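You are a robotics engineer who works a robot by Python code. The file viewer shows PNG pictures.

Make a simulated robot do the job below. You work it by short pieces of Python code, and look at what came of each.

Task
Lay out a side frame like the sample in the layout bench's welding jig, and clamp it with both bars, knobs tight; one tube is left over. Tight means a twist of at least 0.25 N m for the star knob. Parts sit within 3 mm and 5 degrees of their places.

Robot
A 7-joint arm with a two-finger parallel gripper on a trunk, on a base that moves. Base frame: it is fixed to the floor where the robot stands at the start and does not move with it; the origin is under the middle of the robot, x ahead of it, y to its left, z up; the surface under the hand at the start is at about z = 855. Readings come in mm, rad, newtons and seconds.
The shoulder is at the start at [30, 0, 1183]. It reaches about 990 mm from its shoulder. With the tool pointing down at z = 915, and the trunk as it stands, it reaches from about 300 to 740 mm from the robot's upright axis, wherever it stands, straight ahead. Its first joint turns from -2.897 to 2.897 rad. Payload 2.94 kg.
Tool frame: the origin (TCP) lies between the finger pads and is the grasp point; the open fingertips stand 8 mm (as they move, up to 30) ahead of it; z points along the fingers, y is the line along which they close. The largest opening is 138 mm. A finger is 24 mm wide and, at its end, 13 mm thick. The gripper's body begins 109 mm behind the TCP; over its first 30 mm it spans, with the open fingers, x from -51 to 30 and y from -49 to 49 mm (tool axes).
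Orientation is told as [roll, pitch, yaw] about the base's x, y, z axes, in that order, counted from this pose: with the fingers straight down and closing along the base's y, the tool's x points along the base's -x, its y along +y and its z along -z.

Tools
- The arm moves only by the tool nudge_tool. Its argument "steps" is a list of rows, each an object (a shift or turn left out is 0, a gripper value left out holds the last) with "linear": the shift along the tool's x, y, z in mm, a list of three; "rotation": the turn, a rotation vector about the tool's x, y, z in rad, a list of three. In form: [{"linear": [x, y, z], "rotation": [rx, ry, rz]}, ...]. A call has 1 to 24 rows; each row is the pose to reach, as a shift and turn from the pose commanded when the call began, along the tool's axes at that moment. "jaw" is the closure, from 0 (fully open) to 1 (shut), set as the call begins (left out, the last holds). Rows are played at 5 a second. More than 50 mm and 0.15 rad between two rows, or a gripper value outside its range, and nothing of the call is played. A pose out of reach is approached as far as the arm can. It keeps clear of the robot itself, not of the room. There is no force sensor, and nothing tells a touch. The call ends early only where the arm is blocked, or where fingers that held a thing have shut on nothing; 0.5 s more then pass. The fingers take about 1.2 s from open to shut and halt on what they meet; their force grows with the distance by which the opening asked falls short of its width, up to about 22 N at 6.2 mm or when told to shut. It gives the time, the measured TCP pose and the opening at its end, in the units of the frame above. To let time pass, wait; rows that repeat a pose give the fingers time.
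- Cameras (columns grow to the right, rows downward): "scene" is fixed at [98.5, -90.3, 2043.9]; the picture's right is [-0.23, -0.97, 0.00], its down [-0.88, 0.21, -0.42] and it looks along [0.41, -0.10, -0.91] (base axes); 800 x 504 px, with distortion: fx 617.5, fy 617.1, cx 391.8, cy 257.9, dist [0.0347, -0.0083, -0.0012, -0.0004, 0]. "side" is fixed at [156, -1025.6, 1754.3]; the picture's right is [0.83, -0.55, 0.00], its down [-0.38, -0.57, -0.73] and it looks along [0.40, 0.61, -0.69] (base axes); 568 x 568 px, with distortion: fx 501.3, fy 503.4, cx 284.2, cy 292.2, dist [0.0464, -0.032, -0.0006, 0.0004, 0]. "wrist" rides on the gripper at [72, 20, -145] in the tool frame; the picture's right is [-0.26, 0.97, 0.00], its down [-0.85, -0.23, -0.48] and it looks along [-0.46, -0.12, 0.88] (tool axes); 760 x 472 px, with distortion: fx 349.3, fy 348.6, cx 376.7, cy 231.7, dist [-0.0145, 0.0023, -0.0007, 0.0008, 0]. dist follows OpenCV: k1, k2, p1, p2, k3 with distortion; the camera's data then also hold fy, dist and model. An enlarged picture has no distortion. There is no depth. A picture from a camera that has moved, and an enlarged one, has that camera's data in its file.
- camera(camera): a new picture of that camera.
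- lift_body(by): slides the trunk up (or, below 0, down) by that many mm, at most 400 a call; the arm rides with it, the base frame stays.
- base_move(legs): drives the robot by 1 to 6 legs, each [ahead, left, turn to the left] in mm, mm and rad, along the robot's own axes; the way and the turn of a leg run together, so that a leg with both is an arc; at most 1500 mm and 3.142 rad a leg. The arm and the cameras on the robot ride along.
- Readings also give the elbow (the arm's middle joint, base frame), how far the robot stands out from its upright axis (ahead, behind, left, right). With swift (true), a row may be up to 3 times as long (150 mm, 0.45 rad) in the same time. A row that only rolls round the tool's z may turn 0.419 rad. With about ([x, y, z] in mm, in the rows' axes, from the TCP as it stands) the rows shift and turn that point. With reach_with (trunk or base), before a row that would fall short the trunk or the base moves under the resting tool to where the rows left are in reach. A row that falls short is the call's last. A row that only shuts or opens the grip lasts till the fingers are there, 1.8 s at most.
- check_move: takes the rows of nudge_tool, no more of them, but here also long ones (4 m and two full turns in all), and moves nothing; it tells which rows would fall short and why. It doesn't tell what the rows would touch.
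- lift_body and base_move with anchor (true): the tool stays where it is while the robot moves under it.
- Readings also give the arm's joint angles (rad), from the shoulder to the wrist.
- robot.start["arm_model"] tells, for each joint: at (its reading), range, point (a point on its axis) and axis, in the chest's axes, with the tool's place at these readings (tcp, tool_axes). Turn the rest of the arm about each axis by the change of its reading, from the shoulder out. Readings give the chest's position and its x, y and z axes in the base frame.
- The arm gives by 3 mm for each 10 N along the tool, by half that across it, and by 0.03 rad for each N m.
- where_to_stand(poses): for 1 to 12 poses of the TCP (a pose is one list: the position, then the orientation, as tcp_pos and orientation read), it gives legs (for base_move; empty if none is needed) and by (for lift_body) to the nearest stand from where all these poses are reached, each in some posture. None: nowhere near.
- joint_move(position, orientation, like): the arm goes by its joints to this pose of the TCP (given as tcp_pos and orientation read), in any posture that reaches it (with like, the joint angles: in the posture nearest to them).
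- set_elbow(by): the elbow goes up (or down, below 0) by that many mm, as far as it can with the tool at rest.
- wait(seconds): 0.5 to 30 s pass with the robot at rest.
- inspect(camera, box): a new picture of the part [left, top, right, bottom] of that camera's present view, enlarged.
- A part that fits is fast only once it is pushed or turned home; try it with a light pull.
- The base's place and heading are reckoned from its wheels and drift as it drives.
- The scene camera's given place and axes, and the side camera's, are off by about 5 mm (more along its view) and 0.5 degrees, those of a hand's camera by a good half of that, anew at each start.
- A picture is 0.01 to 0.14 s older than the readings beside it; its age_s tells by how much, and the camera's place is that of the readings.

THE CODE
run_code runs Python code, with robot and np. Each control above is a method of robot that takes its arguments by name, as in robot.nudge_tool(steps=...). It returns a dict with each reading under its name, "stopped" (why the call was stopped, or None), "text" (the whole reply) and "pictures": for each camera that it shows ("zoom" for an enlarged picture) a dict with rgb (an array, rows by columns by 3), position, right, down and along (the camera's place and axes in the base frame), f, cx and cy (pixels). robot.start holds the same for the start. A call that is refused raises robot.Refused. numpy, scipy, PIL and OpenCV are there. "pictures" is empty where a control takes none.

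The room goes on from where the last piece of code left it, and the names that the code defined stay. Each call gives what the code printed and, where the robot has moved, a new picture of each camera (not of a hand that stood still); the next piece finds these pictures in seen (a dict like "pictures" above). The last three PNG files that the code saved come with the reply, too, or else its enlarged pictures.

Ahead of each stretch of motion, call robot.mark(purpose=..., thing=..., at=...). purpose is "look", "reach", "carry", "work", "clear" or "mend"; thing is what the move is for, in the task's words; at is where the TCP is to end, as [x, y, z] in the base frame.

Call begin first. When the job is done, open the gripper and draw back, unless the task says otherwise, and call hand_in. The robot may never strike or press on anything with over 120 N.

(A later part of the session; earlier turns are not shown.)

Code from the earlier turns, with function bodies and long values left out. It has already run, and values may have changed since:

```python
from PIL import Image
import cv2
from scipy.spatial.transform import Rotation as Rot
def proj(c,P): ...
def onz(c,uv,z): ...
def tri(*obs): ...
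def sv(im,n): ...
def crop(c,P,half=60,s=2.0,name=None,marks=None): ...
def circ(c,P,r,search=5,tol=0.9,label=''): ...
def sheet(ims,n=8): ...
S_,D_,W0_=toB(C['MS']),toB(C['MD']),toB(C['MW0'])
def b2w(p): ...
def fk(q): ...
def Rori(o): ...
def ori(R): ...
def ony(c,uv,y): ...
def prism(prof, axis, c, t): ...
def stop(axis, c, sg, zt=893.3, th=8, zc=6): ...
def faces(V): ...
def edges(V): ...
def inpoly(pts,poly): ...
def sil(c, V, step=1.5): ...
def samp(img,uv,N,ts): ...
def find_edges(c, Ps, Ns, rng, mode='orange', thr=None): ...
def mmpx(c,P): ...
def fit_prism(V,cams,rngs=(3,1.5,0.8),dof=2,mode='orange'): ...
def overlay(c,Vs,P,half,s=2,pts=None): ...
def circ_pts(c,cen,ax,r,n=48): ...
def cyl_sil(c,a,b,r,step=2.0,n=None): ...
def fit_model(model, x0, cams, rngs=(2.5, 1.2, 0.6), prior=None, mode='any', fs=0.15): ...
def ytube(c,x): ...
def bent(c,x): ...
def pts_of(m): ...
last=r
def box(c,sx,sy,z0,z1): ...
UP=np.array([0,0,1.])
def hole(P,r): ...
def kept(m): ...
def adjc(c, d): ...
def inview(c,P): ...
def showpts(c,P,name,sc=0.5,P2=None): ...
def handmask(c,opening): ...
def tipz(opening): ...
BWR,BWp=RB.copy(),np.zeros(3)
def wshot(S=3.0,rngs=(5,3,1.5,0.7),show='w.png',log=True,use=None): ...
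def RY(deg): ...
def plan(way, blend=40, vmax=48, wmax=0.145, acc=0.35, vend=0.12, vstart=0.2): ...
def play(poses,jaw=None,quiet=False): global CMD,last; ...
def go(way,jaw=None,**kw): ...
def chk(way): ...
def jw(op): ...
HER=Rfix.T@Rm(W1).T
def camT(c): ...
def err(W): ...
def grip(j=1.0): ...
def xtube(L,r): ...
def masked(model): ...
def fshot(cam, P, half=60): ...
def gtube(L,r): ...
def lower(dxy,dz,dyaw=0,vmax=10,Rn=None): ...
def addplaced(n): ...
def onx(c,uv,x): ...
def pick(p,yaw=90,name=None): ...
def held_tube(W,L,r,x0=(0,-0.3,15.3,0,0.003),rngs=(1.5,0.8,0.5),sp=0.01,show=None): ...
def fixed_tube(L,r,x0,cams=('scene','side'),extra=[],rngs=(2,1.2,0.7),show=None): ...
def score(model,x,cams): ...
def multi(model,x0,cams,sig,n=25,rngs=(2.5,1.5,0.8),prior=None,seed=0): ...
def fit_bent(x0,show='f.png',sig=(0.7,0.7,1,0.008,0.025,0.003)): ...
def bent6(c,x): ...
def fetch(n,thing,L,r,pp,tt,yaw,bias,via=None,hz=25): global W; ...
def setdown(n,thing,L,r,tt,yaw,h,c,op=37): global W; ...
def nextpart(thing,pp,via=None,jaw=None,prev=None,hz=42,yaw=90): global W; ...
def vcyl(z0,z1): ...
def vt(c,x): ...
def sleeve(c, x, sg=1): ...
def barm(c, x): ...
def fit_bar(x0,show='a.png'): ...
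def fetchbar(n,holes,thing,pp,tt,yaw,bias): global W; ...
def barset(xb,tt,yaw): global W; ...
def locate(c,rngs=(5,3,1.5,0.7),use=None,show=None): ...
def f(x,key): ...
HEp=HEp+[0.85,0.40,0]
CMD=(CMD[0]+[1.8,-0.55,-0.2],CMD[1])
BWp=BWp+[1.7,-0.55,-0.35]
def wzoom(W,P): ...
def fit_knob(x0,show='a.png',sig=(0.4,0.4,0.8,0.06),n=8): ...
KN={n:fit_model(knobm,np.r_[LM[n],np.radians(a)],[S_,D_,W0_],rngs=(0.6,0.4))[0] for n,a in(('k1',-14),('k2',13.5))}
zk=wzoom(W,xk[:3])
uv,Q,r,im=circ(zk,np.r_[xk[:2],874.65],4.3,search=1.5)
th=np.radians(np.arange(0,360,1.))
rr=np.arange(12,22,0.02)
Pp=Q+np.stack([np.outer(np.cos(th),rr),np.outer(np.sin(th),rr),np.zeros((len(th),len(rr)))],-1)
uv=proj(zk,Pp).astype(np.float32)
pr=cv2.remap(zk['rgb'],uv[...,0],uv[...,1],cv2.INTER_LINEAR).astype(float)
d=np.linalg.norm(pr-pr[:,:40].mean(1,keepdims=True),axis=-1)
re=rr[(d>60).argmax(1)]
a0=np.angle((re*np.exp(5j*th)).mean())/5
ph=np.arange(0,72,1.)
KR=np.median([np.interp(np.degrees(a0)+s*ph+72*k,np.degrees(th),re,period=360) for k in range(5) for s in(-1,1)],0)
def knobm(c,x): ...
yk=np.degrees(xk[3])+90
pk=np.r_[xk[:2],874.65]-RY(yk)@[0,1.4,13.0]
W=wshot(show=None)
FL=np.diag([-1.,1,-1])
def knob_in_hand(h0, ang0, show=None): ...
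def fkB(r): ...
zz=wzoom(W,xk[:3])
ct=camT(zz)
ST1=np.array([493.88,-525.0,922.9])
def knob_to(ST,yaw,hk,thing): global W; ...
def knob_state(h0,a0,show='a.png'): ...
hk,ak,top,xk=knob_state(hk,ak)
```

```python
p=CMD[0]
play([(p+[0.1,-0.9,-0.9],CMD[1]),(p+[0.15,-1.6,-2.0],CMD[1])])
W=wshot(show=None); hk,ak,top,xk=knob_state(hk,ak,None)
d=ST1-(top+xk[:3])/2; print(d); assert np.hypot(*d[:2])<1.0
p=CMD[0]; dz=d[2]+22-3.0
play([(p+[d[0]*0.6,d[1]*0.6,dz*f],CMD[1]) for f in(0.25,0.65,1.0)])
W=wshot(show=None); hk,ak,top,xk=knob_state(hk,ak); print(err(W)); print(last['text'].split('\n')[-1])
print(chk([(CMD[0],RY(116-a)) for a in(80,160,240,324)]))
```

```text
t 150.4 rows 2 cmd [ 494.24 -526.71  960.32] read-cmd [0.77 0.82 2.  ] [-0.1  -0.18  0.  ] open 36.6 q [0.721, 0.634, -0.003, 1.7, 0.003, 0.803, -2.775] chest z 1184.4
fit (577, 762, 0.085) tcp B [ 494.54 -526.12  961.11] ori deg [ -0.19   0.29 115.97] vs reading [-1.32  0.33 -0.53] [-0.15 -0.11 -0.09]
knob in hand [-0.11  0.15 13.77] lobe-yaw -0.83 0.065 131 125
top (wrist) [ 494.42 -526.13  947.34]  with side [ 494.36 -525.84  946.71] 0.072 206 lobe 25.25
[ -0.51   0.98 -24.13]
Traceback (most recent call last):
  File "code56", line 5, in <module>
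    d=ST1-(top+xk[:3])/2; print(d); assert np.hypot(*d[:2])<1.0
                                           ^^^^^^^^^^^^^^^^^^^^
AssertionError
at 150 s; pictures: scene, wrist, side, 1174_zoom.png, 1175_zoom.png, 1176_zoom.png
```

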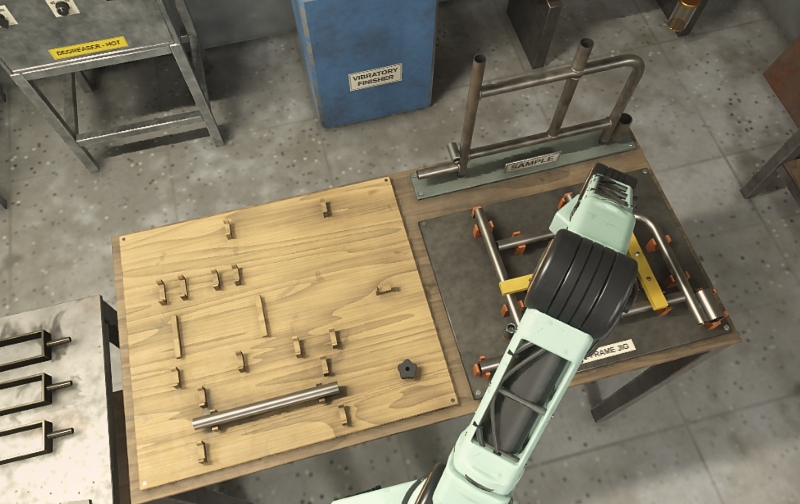

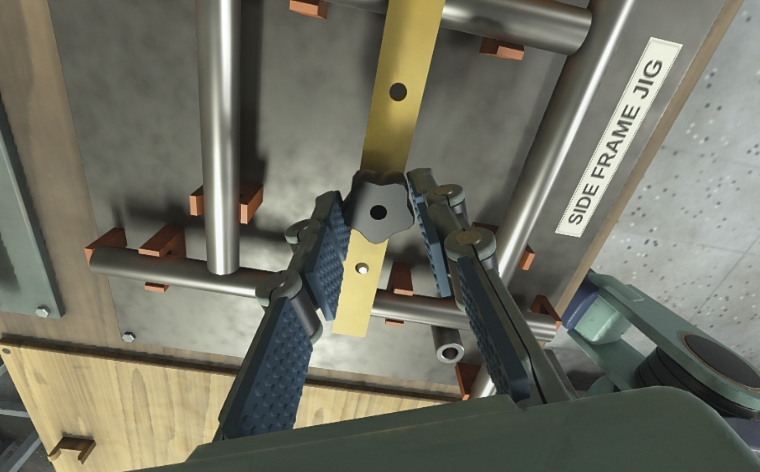

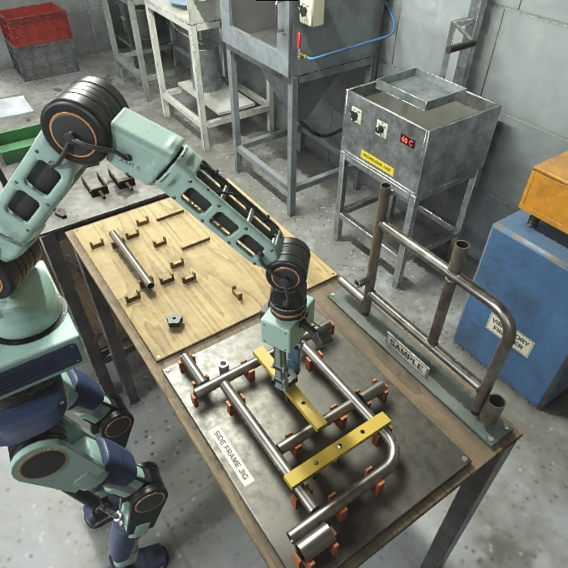

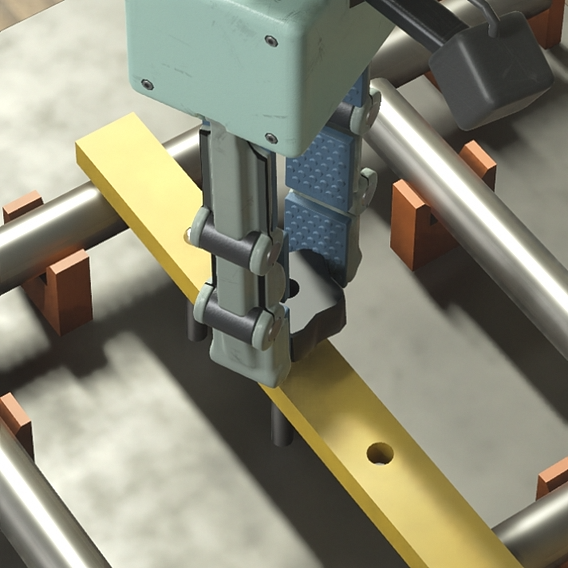

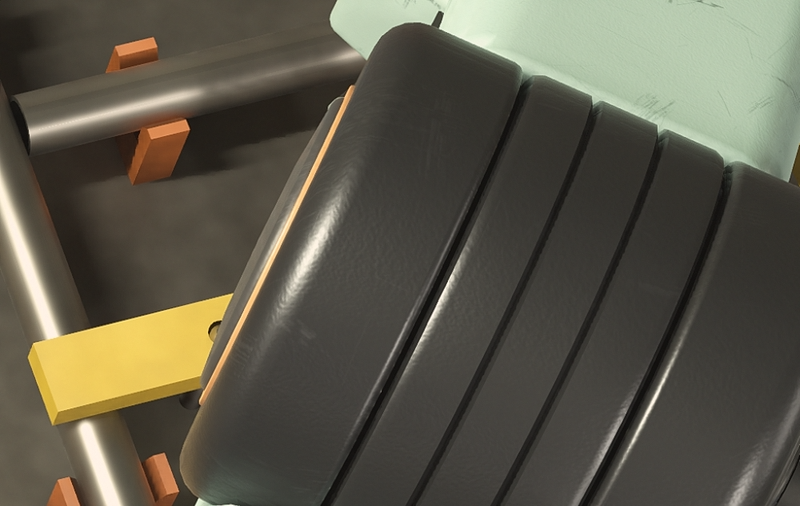

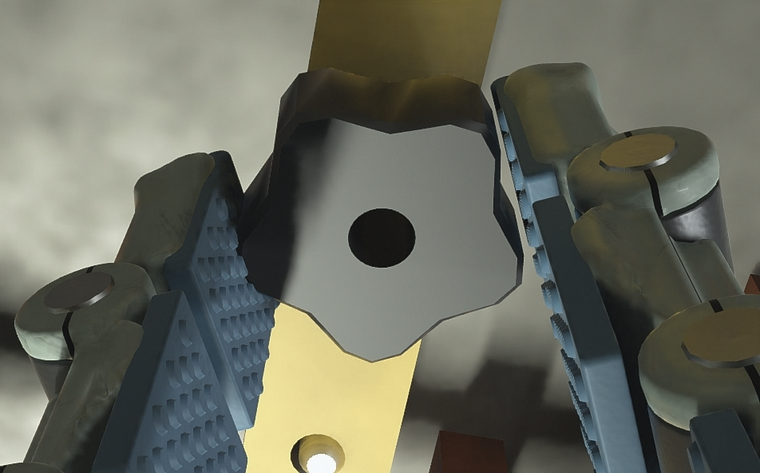

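```python
p=CMD[0]; dz=d[2]+22-2.8
play([(p+[d[0]*g,d[1]*g,dz*f],CMD[1]) for f,g in((0.25,0.6),(0.65,0.7),(1.0,0.7))])
W=wshot(show=None); hk,ak,top,xk=knob_state(hk,ak); print(err(W)); print([l for l in last['text'].split('\n') if 'allow' in l])
print(chk([(CMD[0],RY(116-a)) for a in(80,160,240,324)]))
```

```text
t 151.1 rows 3 cmd [ 493.88 -526.02  955.39] read-cmd [-0.17  0.35  3.92] [ 0.36 -0.21  0.11] open 36.5 q [0.724, 0.642, 0.0, 1.698, 0.007, 0.805, -2.779] chest z 1184.5
fit (569, 737, 0.085) tcp B [ 493.75 -524.85  958.  ] ori deg [ -0.26  -0.11 115.95] vs reading [-1.18  0.16  0.49] [-0.13  0.02 -0.11]
knob in hand [ 1.42  0.38 11.59] lobe-yaw -2.28 0.054 131 124
top (wrist) [ 494.07 -526.25  946.4 ]  with side [ 493.95 -525.81  945.29] 0.051 163 lobe 23.79
[-0.13  1.17  2.61]
["joints allow a turn about the tool's z of: [6.283, -1.047]"]
would fall short: row 3, 4 (row 3: joint 7 at its end (1 is at the shoulder); short by 0.0 mm and 0.995 rad; another posture of the arm reaches the last pose; with reach_with the robot looks for a place from which the rows are in reach)
at 151 s; pictures: scene, wrist, side, a.png
```

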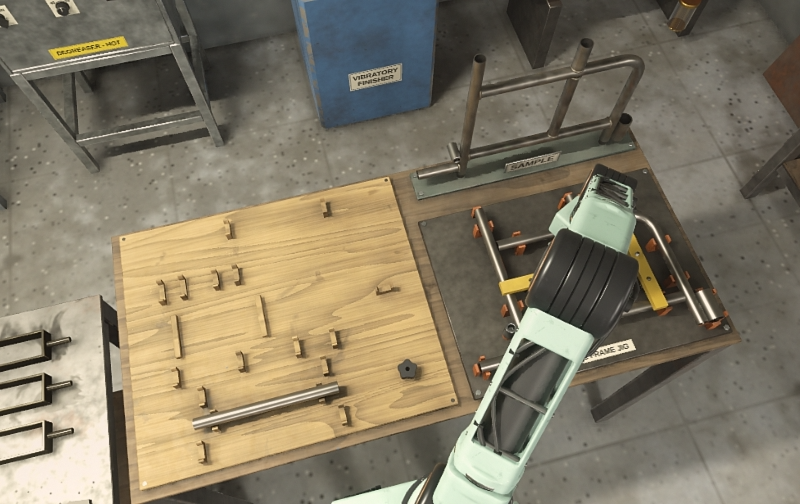

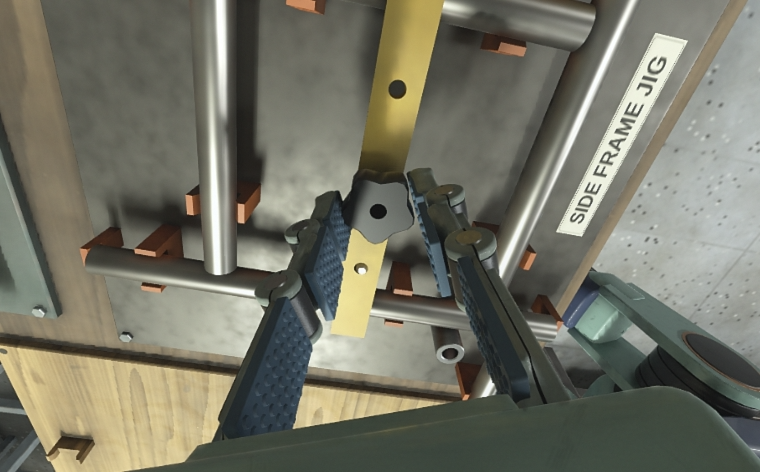

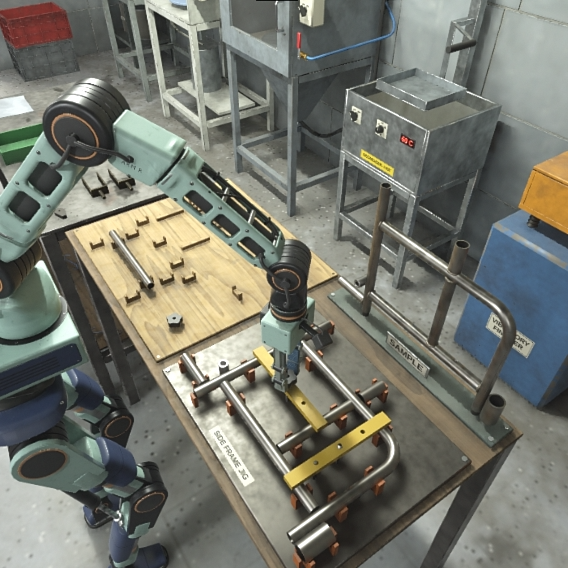

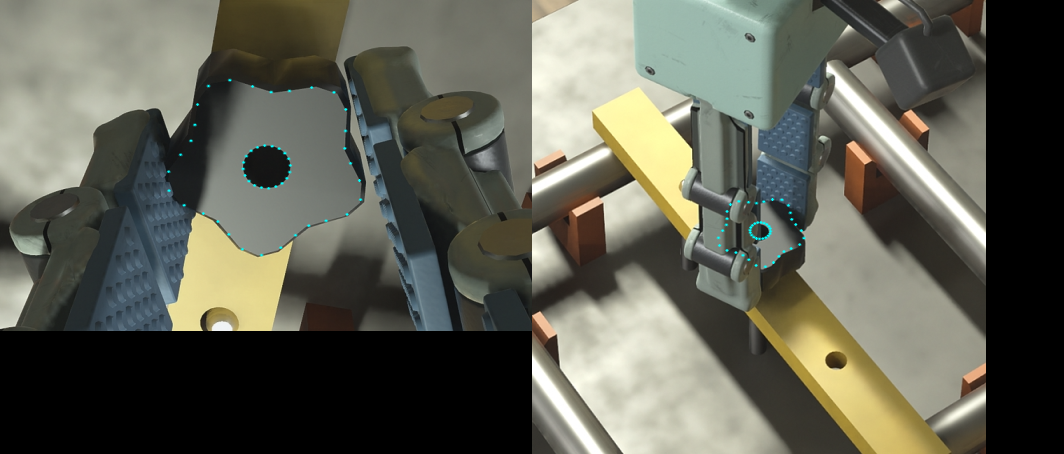

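```python
def knob6(c,x):
    R=Rot.from_rotvec([x[4],x[5],0]).as_matrix(); t=np.arange(2,360,4.); r=np.interp(t,ph,KR,period=72); a=np.radians(t)+x[3]
    P=x[:3]+np.stack([r*np.cos(a),r*np.sin(a),0*a],1)@R.T; uv=proj(c,P); T=np.roll(uv,-1,0)-np.roll(uv,1,0); T/=np.linalg.norm(T,axis=1)[:,None]
    P2,N2,_=circ_pts(c,x[:3],R[:,2],4.28,60); P=np.vstack([P,P2])
    return P,np.vstack([np.stack([T[:,1],-T[:,0]],1),N2]),inview(c,P)
def upcam(c):
    c=dict(c); c['position']=FL@HEp; c['right'],c['down'],c['along']=(FL@HER).T; c['mask']=None; return c
zn=wzoom(upcam(W),FL@np.array([0,0,13.5]))
s,x,e,m=multi(knob6,np.r_[FL@[0.6,0.2,12.8],np.radians(-92),0,0],[zn],(0.4,0.4,0.8,0.03,0.02,0.02),n=20,rngs=(0.8,0.5,0.3)); print(FL@x[:3],np.degrees(x[3:]),e,m,s)
import glob
old=np.array(Image.open('1176_zoom.png'))[...,:3]; new=zn['rgb']
g0,g1=[cv2.cvtColor(i,cv2.COLOR_RGB2GRAY) for i in(old,new)]
def shift(b):
    x0,y0,x1,y1=b; r=cv2.matchTemplate(g1[y0-20:y1+20,x0-20:x1+20],g0[y0:y1,x0:x1],cv2.TM_CCOEFF_NORMED); r=cv2.resize(r,None,fx=5,fy=5,interpolation=cv2.INTER_CUBIC); j=np.unravel_index(r.argmax(),r.shape); return np.array([(j[1]-2)/5-20,(j[0]-2)/5-20])
for n,b in dict(knuckleR=(580,120,700,190),knuckleL=(30,265,140,320),hole=(335,195,430,280),bottom_edge=(275,55,480,105),far_lobe=(320,325,420,375)).items(): print(n,shift(b))
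sv(np.hstack([old[30:400,150:620],new[30:400,150:620]]),'a.png'); print(mmpx(zn,FL@np.array([0,0,13.5])))
```

```text
[ 1.17  0.34 12.14] [-92.11   0.43  -1.02] 0.048 128 126.43525806598025
Traceback (most recent call last):
  File "code58", line 12, in <module>
    old=np.array(Image.open('1176_zoom.png'))[...,:3]; new=zn['rgb']
                 ~~~~~~~~~~^^^^^^^^^^^^^^^^^
FileNotFoundError: [Errno 2] No such file or directory: '1176_zoom.png'
at 151 s; pictures: 1202_zoom.png
```

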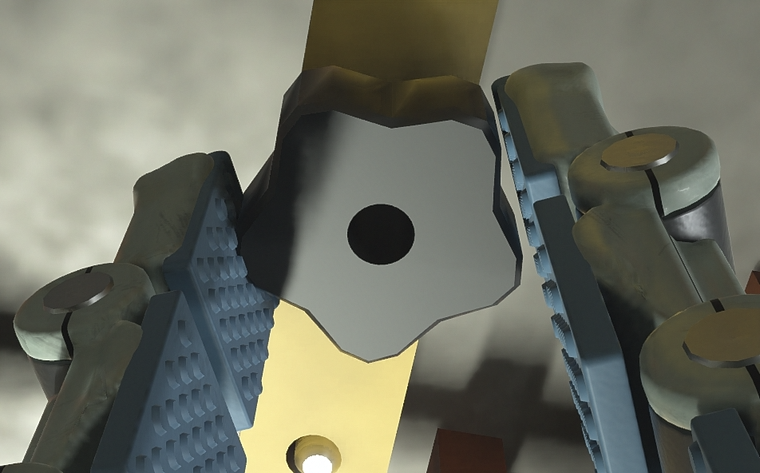

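```python
def knob7(c,x,H=None,dr=None):
    H=x[6] if len(x)>6 else KH; dr=x[7] if len(x)>6 else KD
    P0_,N0,K0=knob6(c,x); R=Rot.from_rotvec([x[4],x[5],0]).as_matrix(); t=np.arange(2,360,4.); r=np.interp(t,ph,KR,period=72)*dr; a=np.radians(t)+x[3]
    rd=np.stack([np.cos(a),np.sin(a),0*a],1); P=x[:3]+(rd*r[:,None]-[0,0,H])@R.T; uv=proj(c,P); T=np.roll(uv,-1,0)-np.roll(uv,1,0); T/=np.linalg.norm(T,axis=1)[:,None]
    v=c['position']-x[:3]; v[2]=0; v/=np.linalg.norm(v)
    P=np.vstack([P0_,P]); K=np.r_[K0,(rd@v>0.55)]&inview(c,P)
    return P,np.vstack([N0,np.stack([T[:,1],-T[:,0]],1)]),K
s=multi(knob7,np.r_[437.63,-282.48,874.6,np.radians(13.6),0,0,15,1.06],[zk,S_,D_,W0_],[.1,.1,.2,.01,0,0,1,.01],n=8,rngs=(0.8,0.5,0.3),prior=[1,1,1,.1,.0005,.0005,5,.1]); print(s); KH,KD=s[1][6:]
def fingermask(c,W,op):
    m=np.zeros(c['rgb'].shape[:2],np.uint8); cl=W['R'].T@(c['position']-W['p']); h=op/2
    for sg in(-1,1):
        if cl[1]*sg>h:
            pts=np.array([(x,sg*y,z) for x in(-14,14) for y,z in((h-0.5,30),(h+14,30),(h+22,-8),(h+24,-55),(h-0.5,-55))])
            cv2.fillConvexPoly(m,cv2.convexHull(proj(c,W['p']+pts@W['R'].T).astype(np.int32)),1)
    c['mask']=m>0; return c
def knob_full(top,ang,show='a.png',n=10,tilt=0.02):
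    z=wzoom(W,top); cD=fingermask(fshot('side',top,30),W,last['opening'])
    s,x,e,m=multi(knob7,np.r_[top,ang,0,0],[z,cD],[.3,.3,.5,.04,tilt,tilt],n=n,rngs=(0.9,0.5,0.3),prior=[3,3,3,.3,.1,.1])
    R=Rot.from_rotvec([x[4],x[5],0]).as_matrix()
    print('knob top',x[:3],'hub',x[:3]-22.2*R[:,2],'lobe',round(np.degrees(x[3])%72,2),'tilt',np.degrees(x[4:]),'in hand',W['R'].T@(x[:3]-W['p']),'lobe-yaw',round((np.degrees(x[3]-ori(W['R'])[2])+90+36)%72-36,2),e,m,round(s))
    if show: sv(sheet([showpts(z,pts_of(knob7(z,x))[::2],None,0.8),overlay(cD,[],x[:3]-[0,0,10],95,2,pts=pts_of(knob7(cD,x))[::2])],2),show)
    return x
xk=knob_full(np.array([493.8,-525.3,944.6]),np.radians(24),n=16)
```

```text
(np.float64(581.2463880433249), array([ 437.63, -282.58,  874.73,    0.25,   -0.05,   -0.01,   14.21,    1.08]), 0.101, 584)
knob top [ 493.9  -525.66  945.03] hub [ 493.47 -525.03  922.84] lobe 24.22 tilt [1.62 1.12] in hand [ 0.82  0.28 12.97] lobe-yaw -1.73 0.077 189 177
at 151 s; pictures: a.png
```

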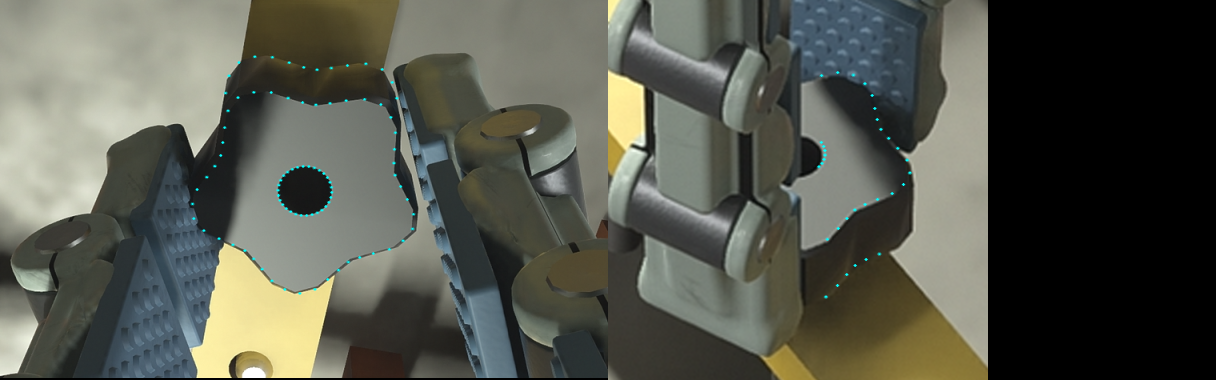

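```python
YAW=116.0
def turn(deg,shift=(0,0,0),wmax=0.40,jaw=None,vstart=0.3,vend=0.3,acc=0.35):
    # deg>0: clockwise seen from above
    global CMD,YAW,last
    A=np.radians(abs(deg))/wmax
    for n in range(1,60):
        i=np.arange(n); v=np.minimum(1,np.minimum(vstart+acc*i,vend+acc*(n-1-i)))
        if v.sum()>=A: break
    f=np.cumsum(v)/v.sum(); sh=CMD[1].T@np.array(shift,float); kw={} if jaw is None else dict(jaw=float(jaw))
    r=robot.nudge_tool(steps=[dict(linear=[float(u) for u in sh*t],rotation=[0,0,float(np.radians(deg)*t)]) for t in f],**kw); last=r
    YAW-=deg; CMD=(CMD[0]+shift,RY(YAW))
    if r['stopped']: print('STOPPED',r['text'])
    lag=np.degrees(Rot.from_matrix(BWR@Rori(r['orientation'])@CMD[1].T).as_rotvec())
    print('t',r['time'],'rows',n,'yaw',round(YAW,1),'cmd',CMD[0],'read-cmd',BWR@np.array(r['tcp_pos'])+BWp-CMD[0],lag,'open',r['opening'],'q',r['joint angles'],[l for l in r['text'].split('\n') if 'allow' in l or l.split(':')[0] not in robot.start])
    return r
robot.mark(purpose='work',thing='first star knob',at=list(b2w([493.9,-525,952.3])))
try: turn(324,(0,0.5,-0.3),wmax=0.33,vstart=0.2,acc=0.2)
except robot.Refused as e: print('refused',e)
else:
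    W=wshot(show=None); hk,ak=knob_in_hand([0.2,0.2,13.3],-1.5); xk=knob_full(W['p']+W['R']@hk,np.radians(ak-90+YAW))
```

```text
t 155.7 rows 21 yaw -208.0 cmd [ 493.88 -525.52  955.09] read-cmd [-1.85  0.48  1.72] [0.1  0.07 0.21] open 36.5 q [-0.04, 1.052, -1.19, 1.7, 1.059, 1.18, 2.15] ["joints allow a turn about the tool's z of: [0.873, -6.283]"]
fit (791, 1031, 0.108) tcp B [ 493.59 -524.99  956.8 ] ori deg [ -0.24   0.03 152.29] vs reading [ 0.06 -0.25  0.85] [ 0.08 -0.17 -0.04]
knob in hand [ 1.57  0.46 11.3 ] lobe-yaw -2.32 0.07 130 98
knob top [ 494.5  -525.81  944.58] hub [ 493.98 -525.45  922.38] lobe 60.41 tilt [0.92 1.34] in hand [ 1.19  0.35 12.22] lobe-yaw -1.88 0.05 152 123
at 156 s; pictures: scene, wrist, side, a.png
```

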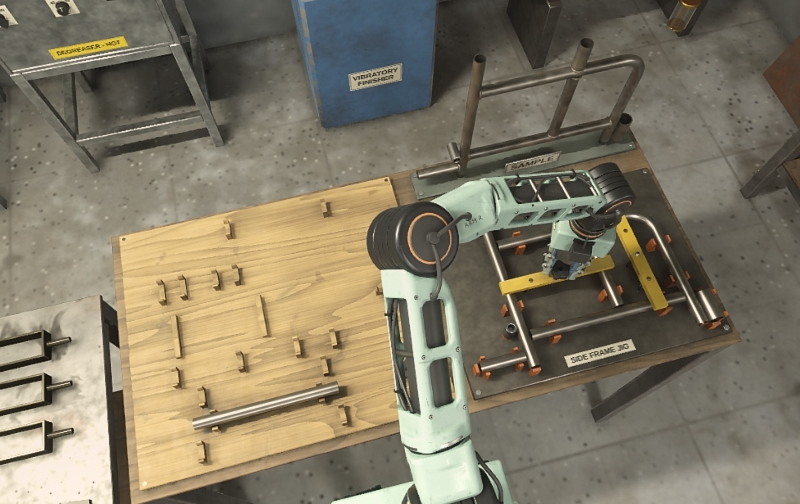

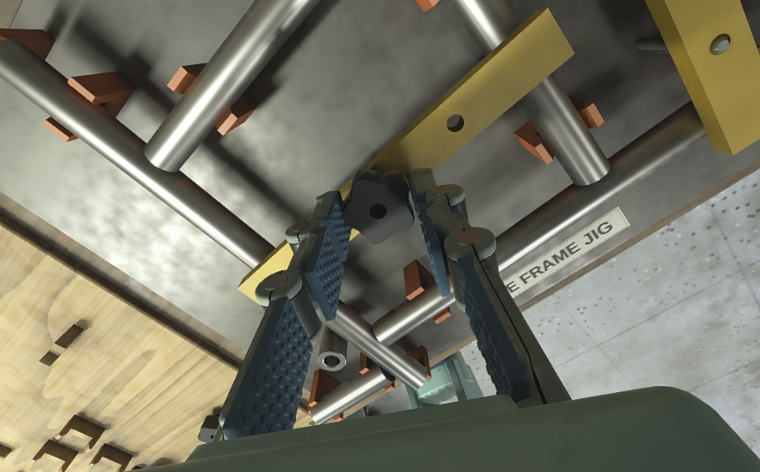

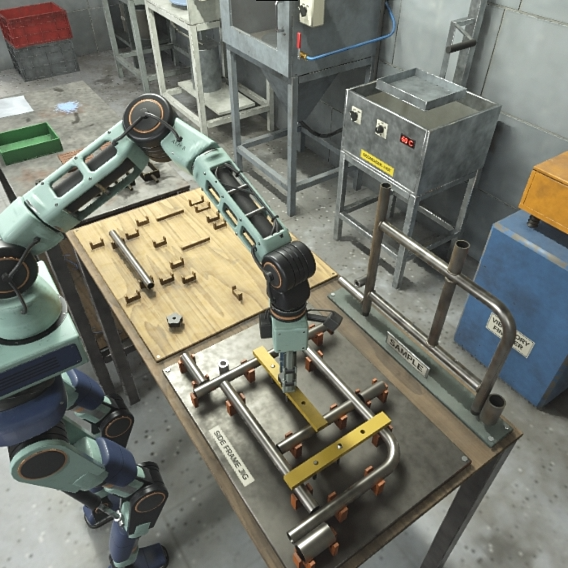

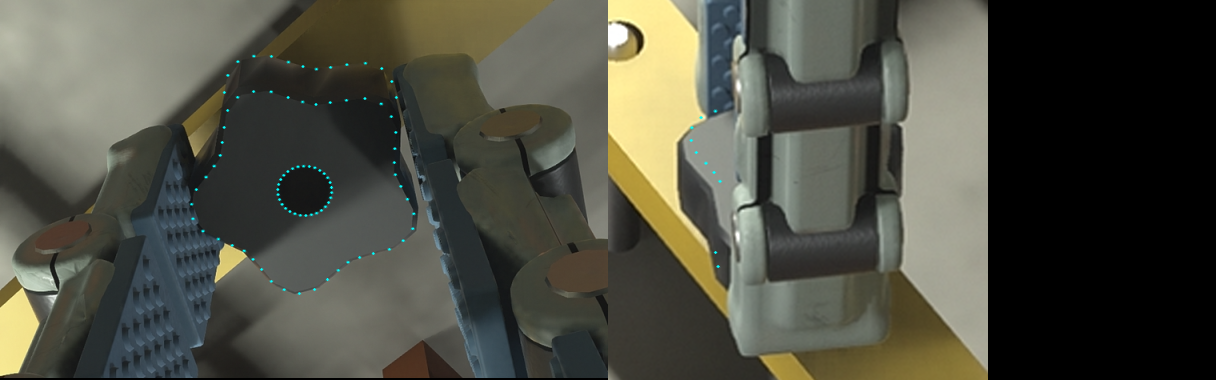

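```python
def snap(P): return [fshot(k,P,30) for k in('scene','side')]
b4=snap(ST1+[0,0,15]); zb=W['p'][2]
p=CMD[0]; play([(p+[0,0,2.2],CMD[1]),(p+[0,0,4.2],CMD[1])])
W=wshot(show=None); print('tcp rose',W['p'][2]-zb,'err',err(W)); hk2,ak2=knob_in_hand(hk,ak)
af=snap(ST1+[0,0,15])
sv(sheet([crop(c,ST1+[0,0,15],110,1.7) for c in b4+af],4),'a.png')
```

```text
t 156.2 rows 2 cmd [ 493.88 -525.52  959.29] read-cmd [-1.75  0.58 -2.38] [0.1  0.07 0.21] open 36.5 q [-0.044, 1.049, -1.19, 1.703, 1.058, 1.178, 2.15] chest z 1181.5
fit (792, 1028, 0.111) tcp B [ 493.6  -524.98  956.82] ori deg [ -0.22   0.02 152.21] vs reading [ 0.14 -0.24  0.85] [ 0.07 -0.18 -0.12]
tcp rose 0.024422789641221243 err [-0.28  0.54 -2.47]
knob in hand [ 1.54  0.45 11.38] lobe-yaw -2.3 0.07 134 99
at 156 s; pictures: scene, wrist, side, a.png
```

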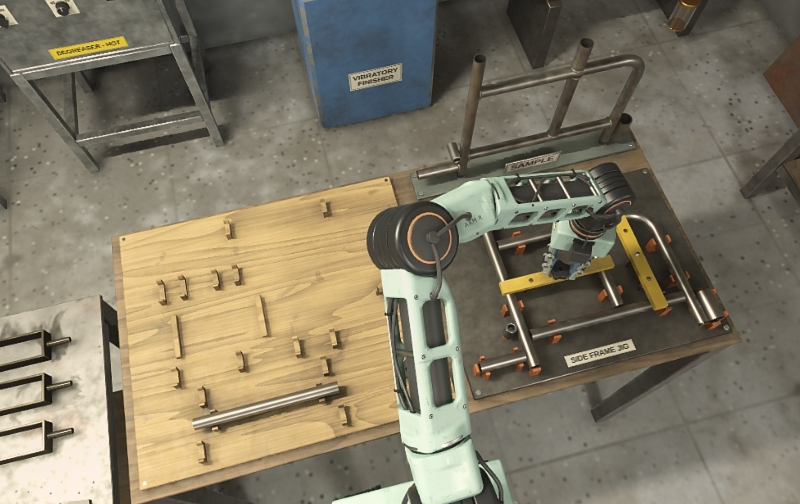

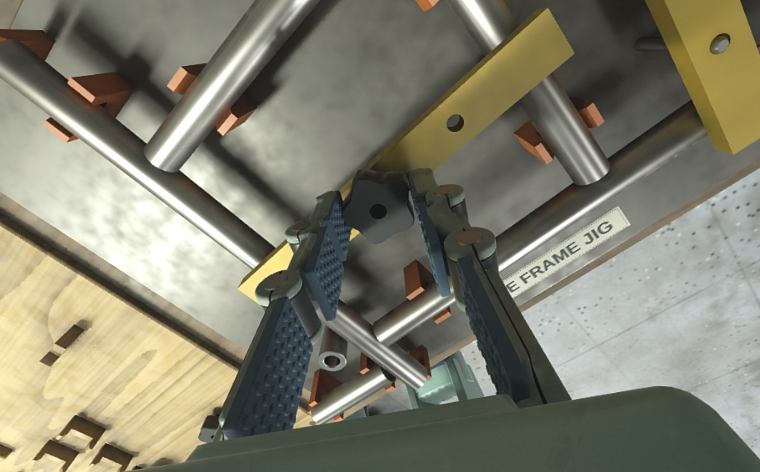

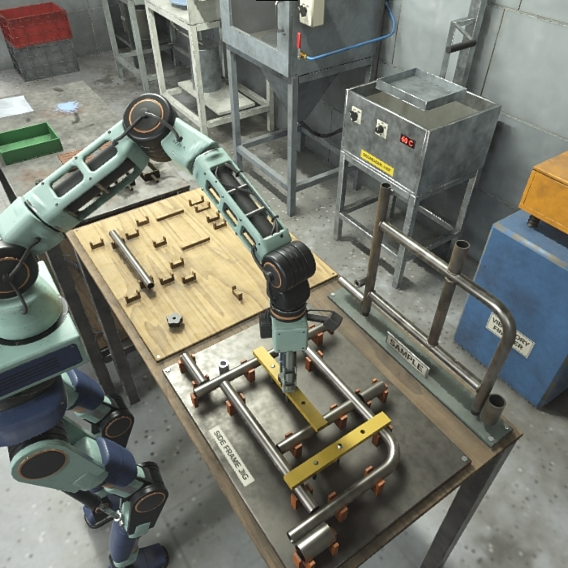

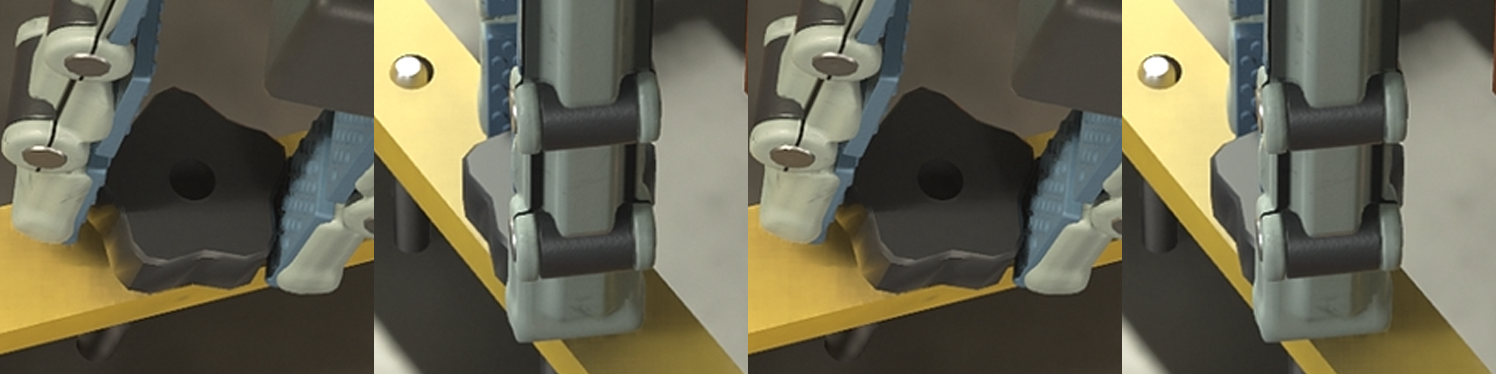

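```python
def turn(deg,shift=(0,0,0),wmax=0.41,jaw=None,vstart=0.35,vend=0.3,acc=0.35):
    global CMD,YAW,last
    A=np.radians(abs(deg))/wmax
    for n in range(1,60):
        i=np.arange(n); v=np.minimum(1,np.minimum(vstart+acc*i,vend+acc*(n-1-i)))
        if v.sum()>=A: break
    f=np.cumsum(v)/v.sum(); sh=CMD[1].T@np.array(shift,float); kw={}
    if jaw is not None: kw=dict(jaw=float(jaw)); f=np.r_[0,f]
    r=robot.nudge_tool(steps=[dict(linear=[float(u) for u in sh*t],rotation=[0,0,float(np.radians(deg)*t)]) for t in f],**kw); last=r
    YAW-=deg; CMD=(CMD[0]+shift,RY(YAW))
    if r['stopped']: print('STOPPED',r['text'])
    lag=np.degrees(Rot.from_matrix(BWR@Rori(r['orientation'])@CMD[1].T).as_rotvec())
    print('t',r['time'],'rows',len(f),'yaw',round(YAW,1),'cmd',CMD[0],'read-cmd',BWR@np.array(r['tcp_pos'])+BWp-CMD[0],lag,'open',r['opening'],'q',r['joint angles'],[l[-18:] if 'allow' in l else l for l in r['text'].split('\n') if 'allow' in l or l.split(':')[0] not in robot.start])
    return r
def knob_on(ST,z0,ang,show='a.png',scene=False):
    # the knob is on the stud: upright, near the stud's axis
    z=wzoom(W,np.r_[ST[:2],z0]); cs=[z,fingermask(fshot('side',ST+[0,0,18],30),W,last['opening'])]+([fshot('scene',ST+[0,0,18],30)] if scene else [])
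    uv,Q,r,im=circ(z,np.r_[ST[:2],z0],4.3,search=2.5); P,e=tri((z,uv),(dict(position=ST+[0,0,500],right=np.array([1.,0,0]),down=np.array([0,-1.,0]),along=-UP,f=1,cx=0,cy=0),[0,0]))
    A=np.radians(np.arange(0,72,1.5)); Pq=onz(z,uv,P[2]); a=A[np.argmax([score(knobm,np.r_[Pq,a],cs) for a in A])] if ang is None else np.radians(ang)
    s,x,e2,m=multi(knobm,np.r_[Pq,a],cs,[.15,.15,.4,.025],n=8,rngs=(0.8,0.45,0.3),prior=[.5,.5,.5,.3])
    rel=(np.degrees(x[3]-ori(W['R'])[2])+90+36)%72-36
    print('knob z by hole',round(P[2],2),'fit',x[:3],'lobe',round(np.degrees(x[3])%72,2),'in hand',W['R'].T@(x[:3]-W['p']),'lobe-yaw',round(rel,2),'hand lag',round((np.degrees(ori(W['R'])[2])-YAW+180)%360-180,2),e2,m)
    if show: sv(sheet([showpts(z,pts_of(knobm(z,x))[::3],None,0.55)]+[overlay(c,[],x[:3]-[0,0,10],100,1.3,pts=np.vstack([pts_of(knobm(c,x))[::3],x[:3]])) for c in cs[1:]],len(cs)),show)
    return x,P[2]
turn(-360,(0,0.1,-2.8),jaw=jw(52))
W=wshot(show=None); print(err(W)); xk,zk1=knob_on(ST1,943.8,None)
```

```text
t 160.7 rows 19 yaw 152.0 cmd [ 493.88 -525.42  956.49] read-cmd [-1.46 -0.12  0.32] [ 0.1  -0.18 -0.08] open 51.6 q [1.159, 0.726, 0.599, 1.702, -0.508, 0.873, -3.019] ['f: [6.283, -0.349]']
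fit (860, 1125, 0.113) tcp B [ 493.87 -525.53  956.68] ori deg [ -0.26   0.19 151.95] vs reading [-0.88 -0.59 -0.78] [-0.04 -0.16 -0.02]
[-0.02 -0.11  0.19]
knob z by hole 942.38 fit [ 494.31 -525.64  943.97] lobe 60.12 in hand [ 0.4  -0.05 12.7 ] lobe-yaw -1.83 hand lag -0.05 0.038 138
at 161 s; pictures: scene, wrist, side, a.png
```

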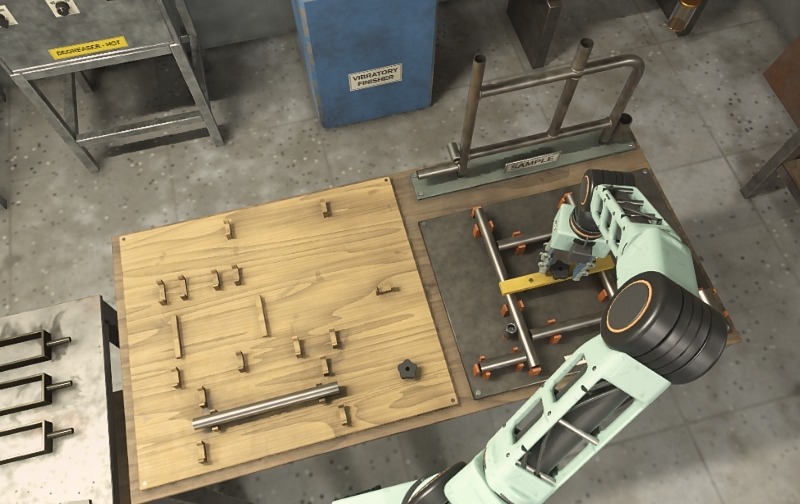

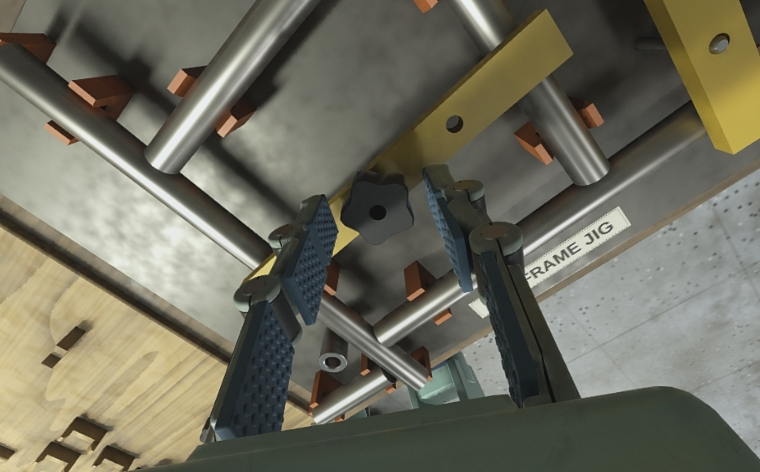

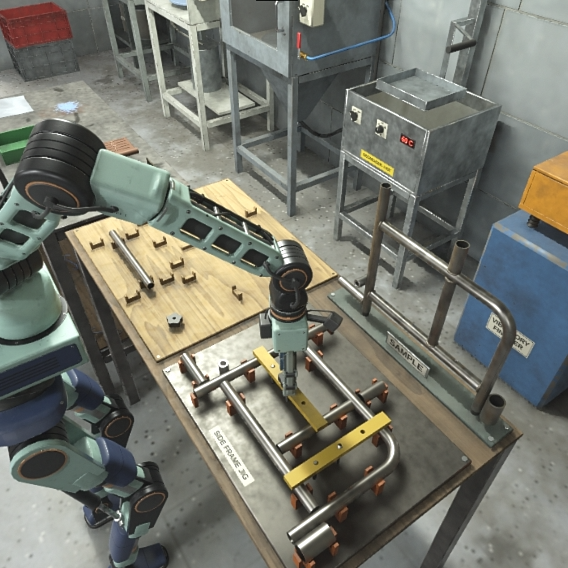

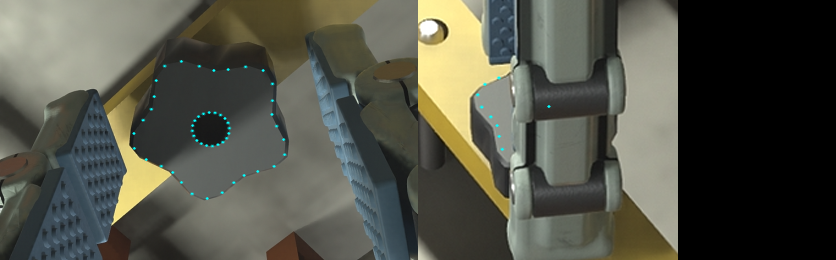

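```python
z=wzoom(W,xk[:3]); cD=fingermask(fshot('side',ST1+[0,0,18],30),W,last['opening']); cS=fshot('scene',ST1+[0,0,18],30)
s,x,e,m=multi(knob6,np.r_[ST1[:2],942.6,xk[3],0,0],[z,cD,cS],[.3,.3,.6,.02,.015,.015],n=16,rngs=(0.9,0.5,0.3)); print(x[:3],np.degrees(x[3:]),e,m,s)
u1=circ(z,x[:3],4.3,search=1.5)[0]; u2=circ(cS,x[:3],4.3,search=1.5)[0]; print(tri((z,u1),(cS,u2)),[onz(cS,u2,zz) for zz in(942,943,944)],[onz(z,u1,zz) for zz in(942,943,944)])
sv(sheet([showpts(z,pts_of(knob6(z,x))[::3],None,0.7)]+[overlay(c,[],x[:3]-[0,0,8],100,1.7,pts=pts_of(knob6(c,x))[::2]) for c in(cD,cS)],3),'a.png')
```

```text
[ 493.66 -525.01  942.1 ] [59.13 -0.66  1.38] 0.082 229 194.91822147723224
(array([ 493.77, -525.02,  942.23]), [0.06887440710155973, 0.0688744071014291]) [array([ 493.9 , -525.06,  942.  ]), array([ 493.55, -524.67,  943.  ]), array([ 493.19, -524.27,  944.  ])] [array([ 493.64, -524.99,  942.  ]), array([ 493.99, -525.32,  943.  ]), array([ 494.34, -525.65,  944.  ])]
at 161 s; pictures: a.png
```

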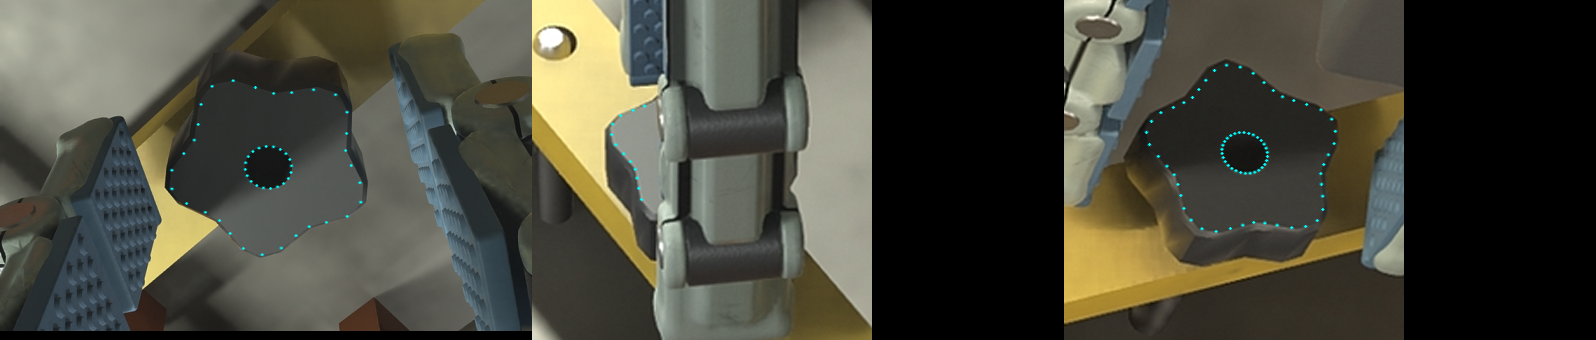

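```python
AX=lambda ST:(dict(position=ST+[0,0,500],right=np.array([1.,0,0]),down=np.array([0,-1.,0]),along=-UP,f=1,cx=0,cy=0),[0,0])
def knob_on(ST,z0,show='a.png'):
    z=wzoom(W,np.r_[ST[:2],z0]); uv,Q,r,im=circ(z,np.r_[ST[:2],z0],4.3,search=2.5); P,e=tri((z,uv),AX(ST)); Pq=onz(z,uv,P[2])
    A=np.radians(np.arange(0,72,1.0)); a=A[np.argmax([score(knobm,np.r_[Pq,a],[z]) for a in A])]
    s,x,e2,m=multi(knobm,np.r_[Pq,a],[z],[.1,.1,.3,.02],n=6,rngs=(0.8,0.45,0.3),prior=[.5,.5,.5,.3])
    rel=(np.degrees(x[3]-ori(W['R'])[2])+90+36)%72-36
    print('KNOB z',round(P[2],2),'miss',round(2*e[0],2),'r',round(r,2),'lobe',round(np.degrees(x[3])%72,2),'in hand',W['R'].T@(Pq-W['p']),'lobe-yaw',round(rel,2),'hand lag',round((np.degrees(ori(W['R'])[2])-YAW+180)%360-180,2),'err',err(W))
    if show: showpts(z,pts_of(knobm(z,x))[::3],show,0.5)
    return P[2],rel
ST1=np.array([493.8,-525.0,922.9])
turn(360,(0,0.2,-1.4),jaw=1.0)
W=wshot(show=None,log=False); zk1,rel=knob_on(ST1,941)
if not last['stopped'] and abs(rel+2)<4:
    turn(-352,(0,0,0),jaw=jw(52)); W=wshot(show=None,log=False); zk1,rel=knob_on(ST1,zk1)
```

```text
t 165.3 rows 19 yaw -208.0 cmd [ 493.88 -525.22  955.09] read-cmd [ 0.62 -1.16  0.92] [ 0.1  -0.18 -0.08] open 36.2 q [0.157, 0.81, -0.803, 1.702, 0.703, 0.941, 2.367] ['f: [0.873, -6.283]']
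fit (807, 1039, 0.111) tcp B [ 494.44 -525.46  955.53] ori deg [ -0.28   0.2  152.02] vs reading [-0.25 -1.29  0.61] [ 0.01 -0.07 -0.02]
KNOB z 941.0 miss 0.11 r 4.34 lobe 60.0 in hand [-0.87  0.07 14.53] lobe-yaw -2.02 hand lag 0.02 err [ 0.56 -0.25  0.44]
t 169.6 rows 18 yaw 144.0 cmd [ 493.88 -525.22  955.09] read-cmd [0.16 0.75 1.12] [ 0.11 -0.15  0.42] open 51.5 q [1.171, 0.738, 0.618, 1.703, -0.532, 0.874, -2.868] ['f: [6.283, -0.524]']
fit (829, 1057, 0.117) tcp B [ 493.61 -525.71  955.32] ori deg [ -0.22   0.09 144.3 ] vs reading [-0.76  0.93  1.4 ] [ 0.1  -0.06 -0.02]
KNOB z 940.99 miss 0.07 r 4.33 lobe 60.2 in hand [-0.3  -0.56 14.33] lobe-yaw 5.9 hand lag 0.3 err [-0.28 -0.49  0.23]
at 170 s; pictures: scene, wrist, side, a.png
```

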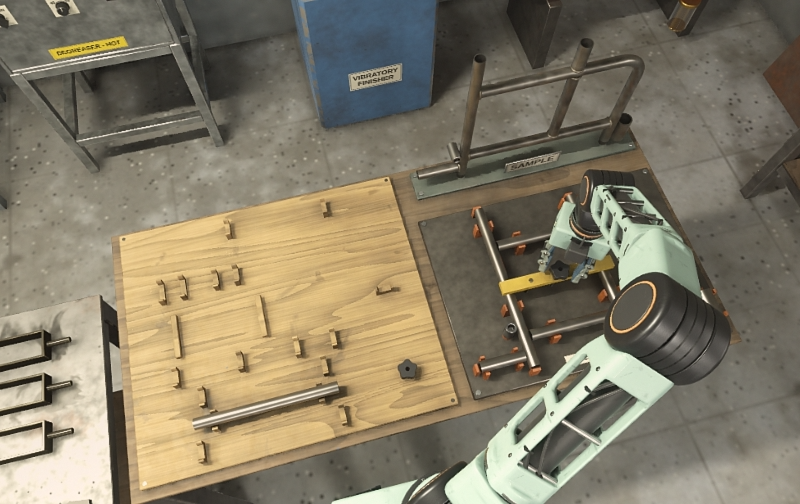

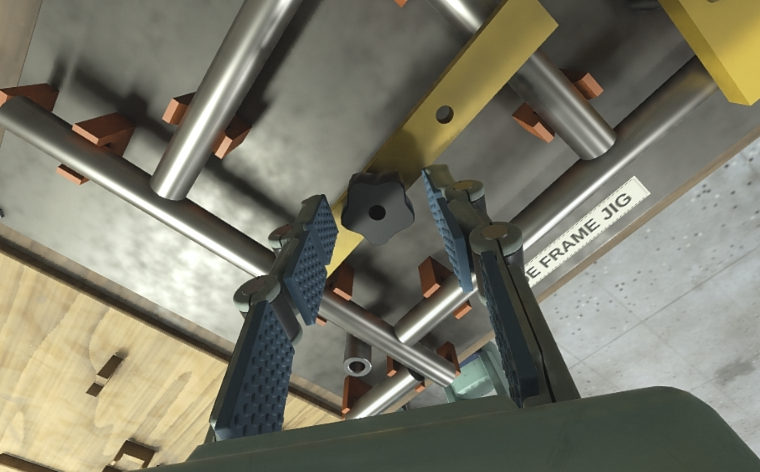

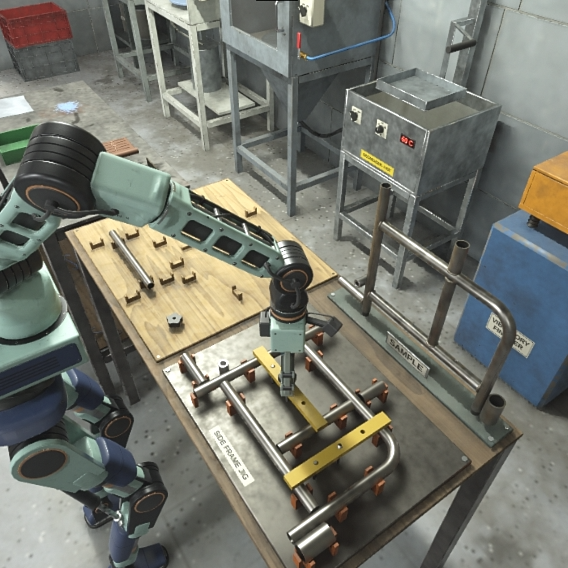

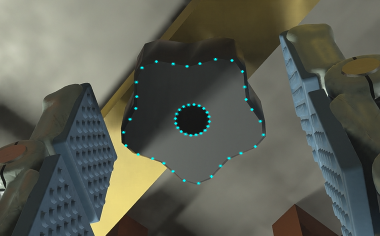

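```python
turn(378,(0,0.2,-1.4),jaw=1.0)
W=wshot(show=None,log=False); zk1,rel2=knob_on(ST1,939.7)
if not last['stopped'] and abs(rel2-rel)<7:
    turn(-378,(0,0,0),jaw=jw(52)); W=wshot(show=None,log=False); zk1,rel=knob_on(ST1,zk1)
```

```text
t 174.2 rows 20 yaw -234.0 cmd [ 493.88 -525.02  953.69] read-cmd [0.85 0.23 1.52] [-0.15 -0.18 -0.14] open 37.5 q [0.105, 0.852, -0.892, 1.707, 0.787, 0.977, 2.766] ['f: [0.349, -6.283]']
fit (614, 779, 0.117) tcp B [ 494.06 -525.35  954.29] ori deg [ -0.26   0.15 125.82] vs reading [-1.3  -0.96  0.92] [-0.02 -0.05 -0.07]
KNOB z 939.63 miss 0.01 r 4.34 lobe 41.55 in hand [-0.47  0.06 14.66] lobe-yaw 5.74 hand lag -0.18 err [ 0.17 -0.33  0.6 ]
t 178.8 rows 20 yaw 144.0 cmd [ 493.88 -525.02  953.69] read-cmd [-1.16 -0.23  0.62] [-0.07  0.19  0.36] open 52.5 q [1.169, 0.744, 0.621, 1.702, -0.539, 0.876, -2.861] ['f: [6.283, -0.524]']
fit (815, 1046, 0.124) tcp B [ 493.95 -525.57  953.  ] ori deg [ -0.08  -0.03 144.33] vs reading [-2.72 -0.5   1.08] [-0.05 -0.11  0.08]
KNOB z 939.65 miss 0.09 r 4.34 lobe 41.43 in hand [-0.47 -0.27 13.35] lobe-yaw -12.9 hand lag 0.33 err [ 0.07 -0.55 -0.69]
at 179 s; pictures: scene, wrist, side, a.png
```

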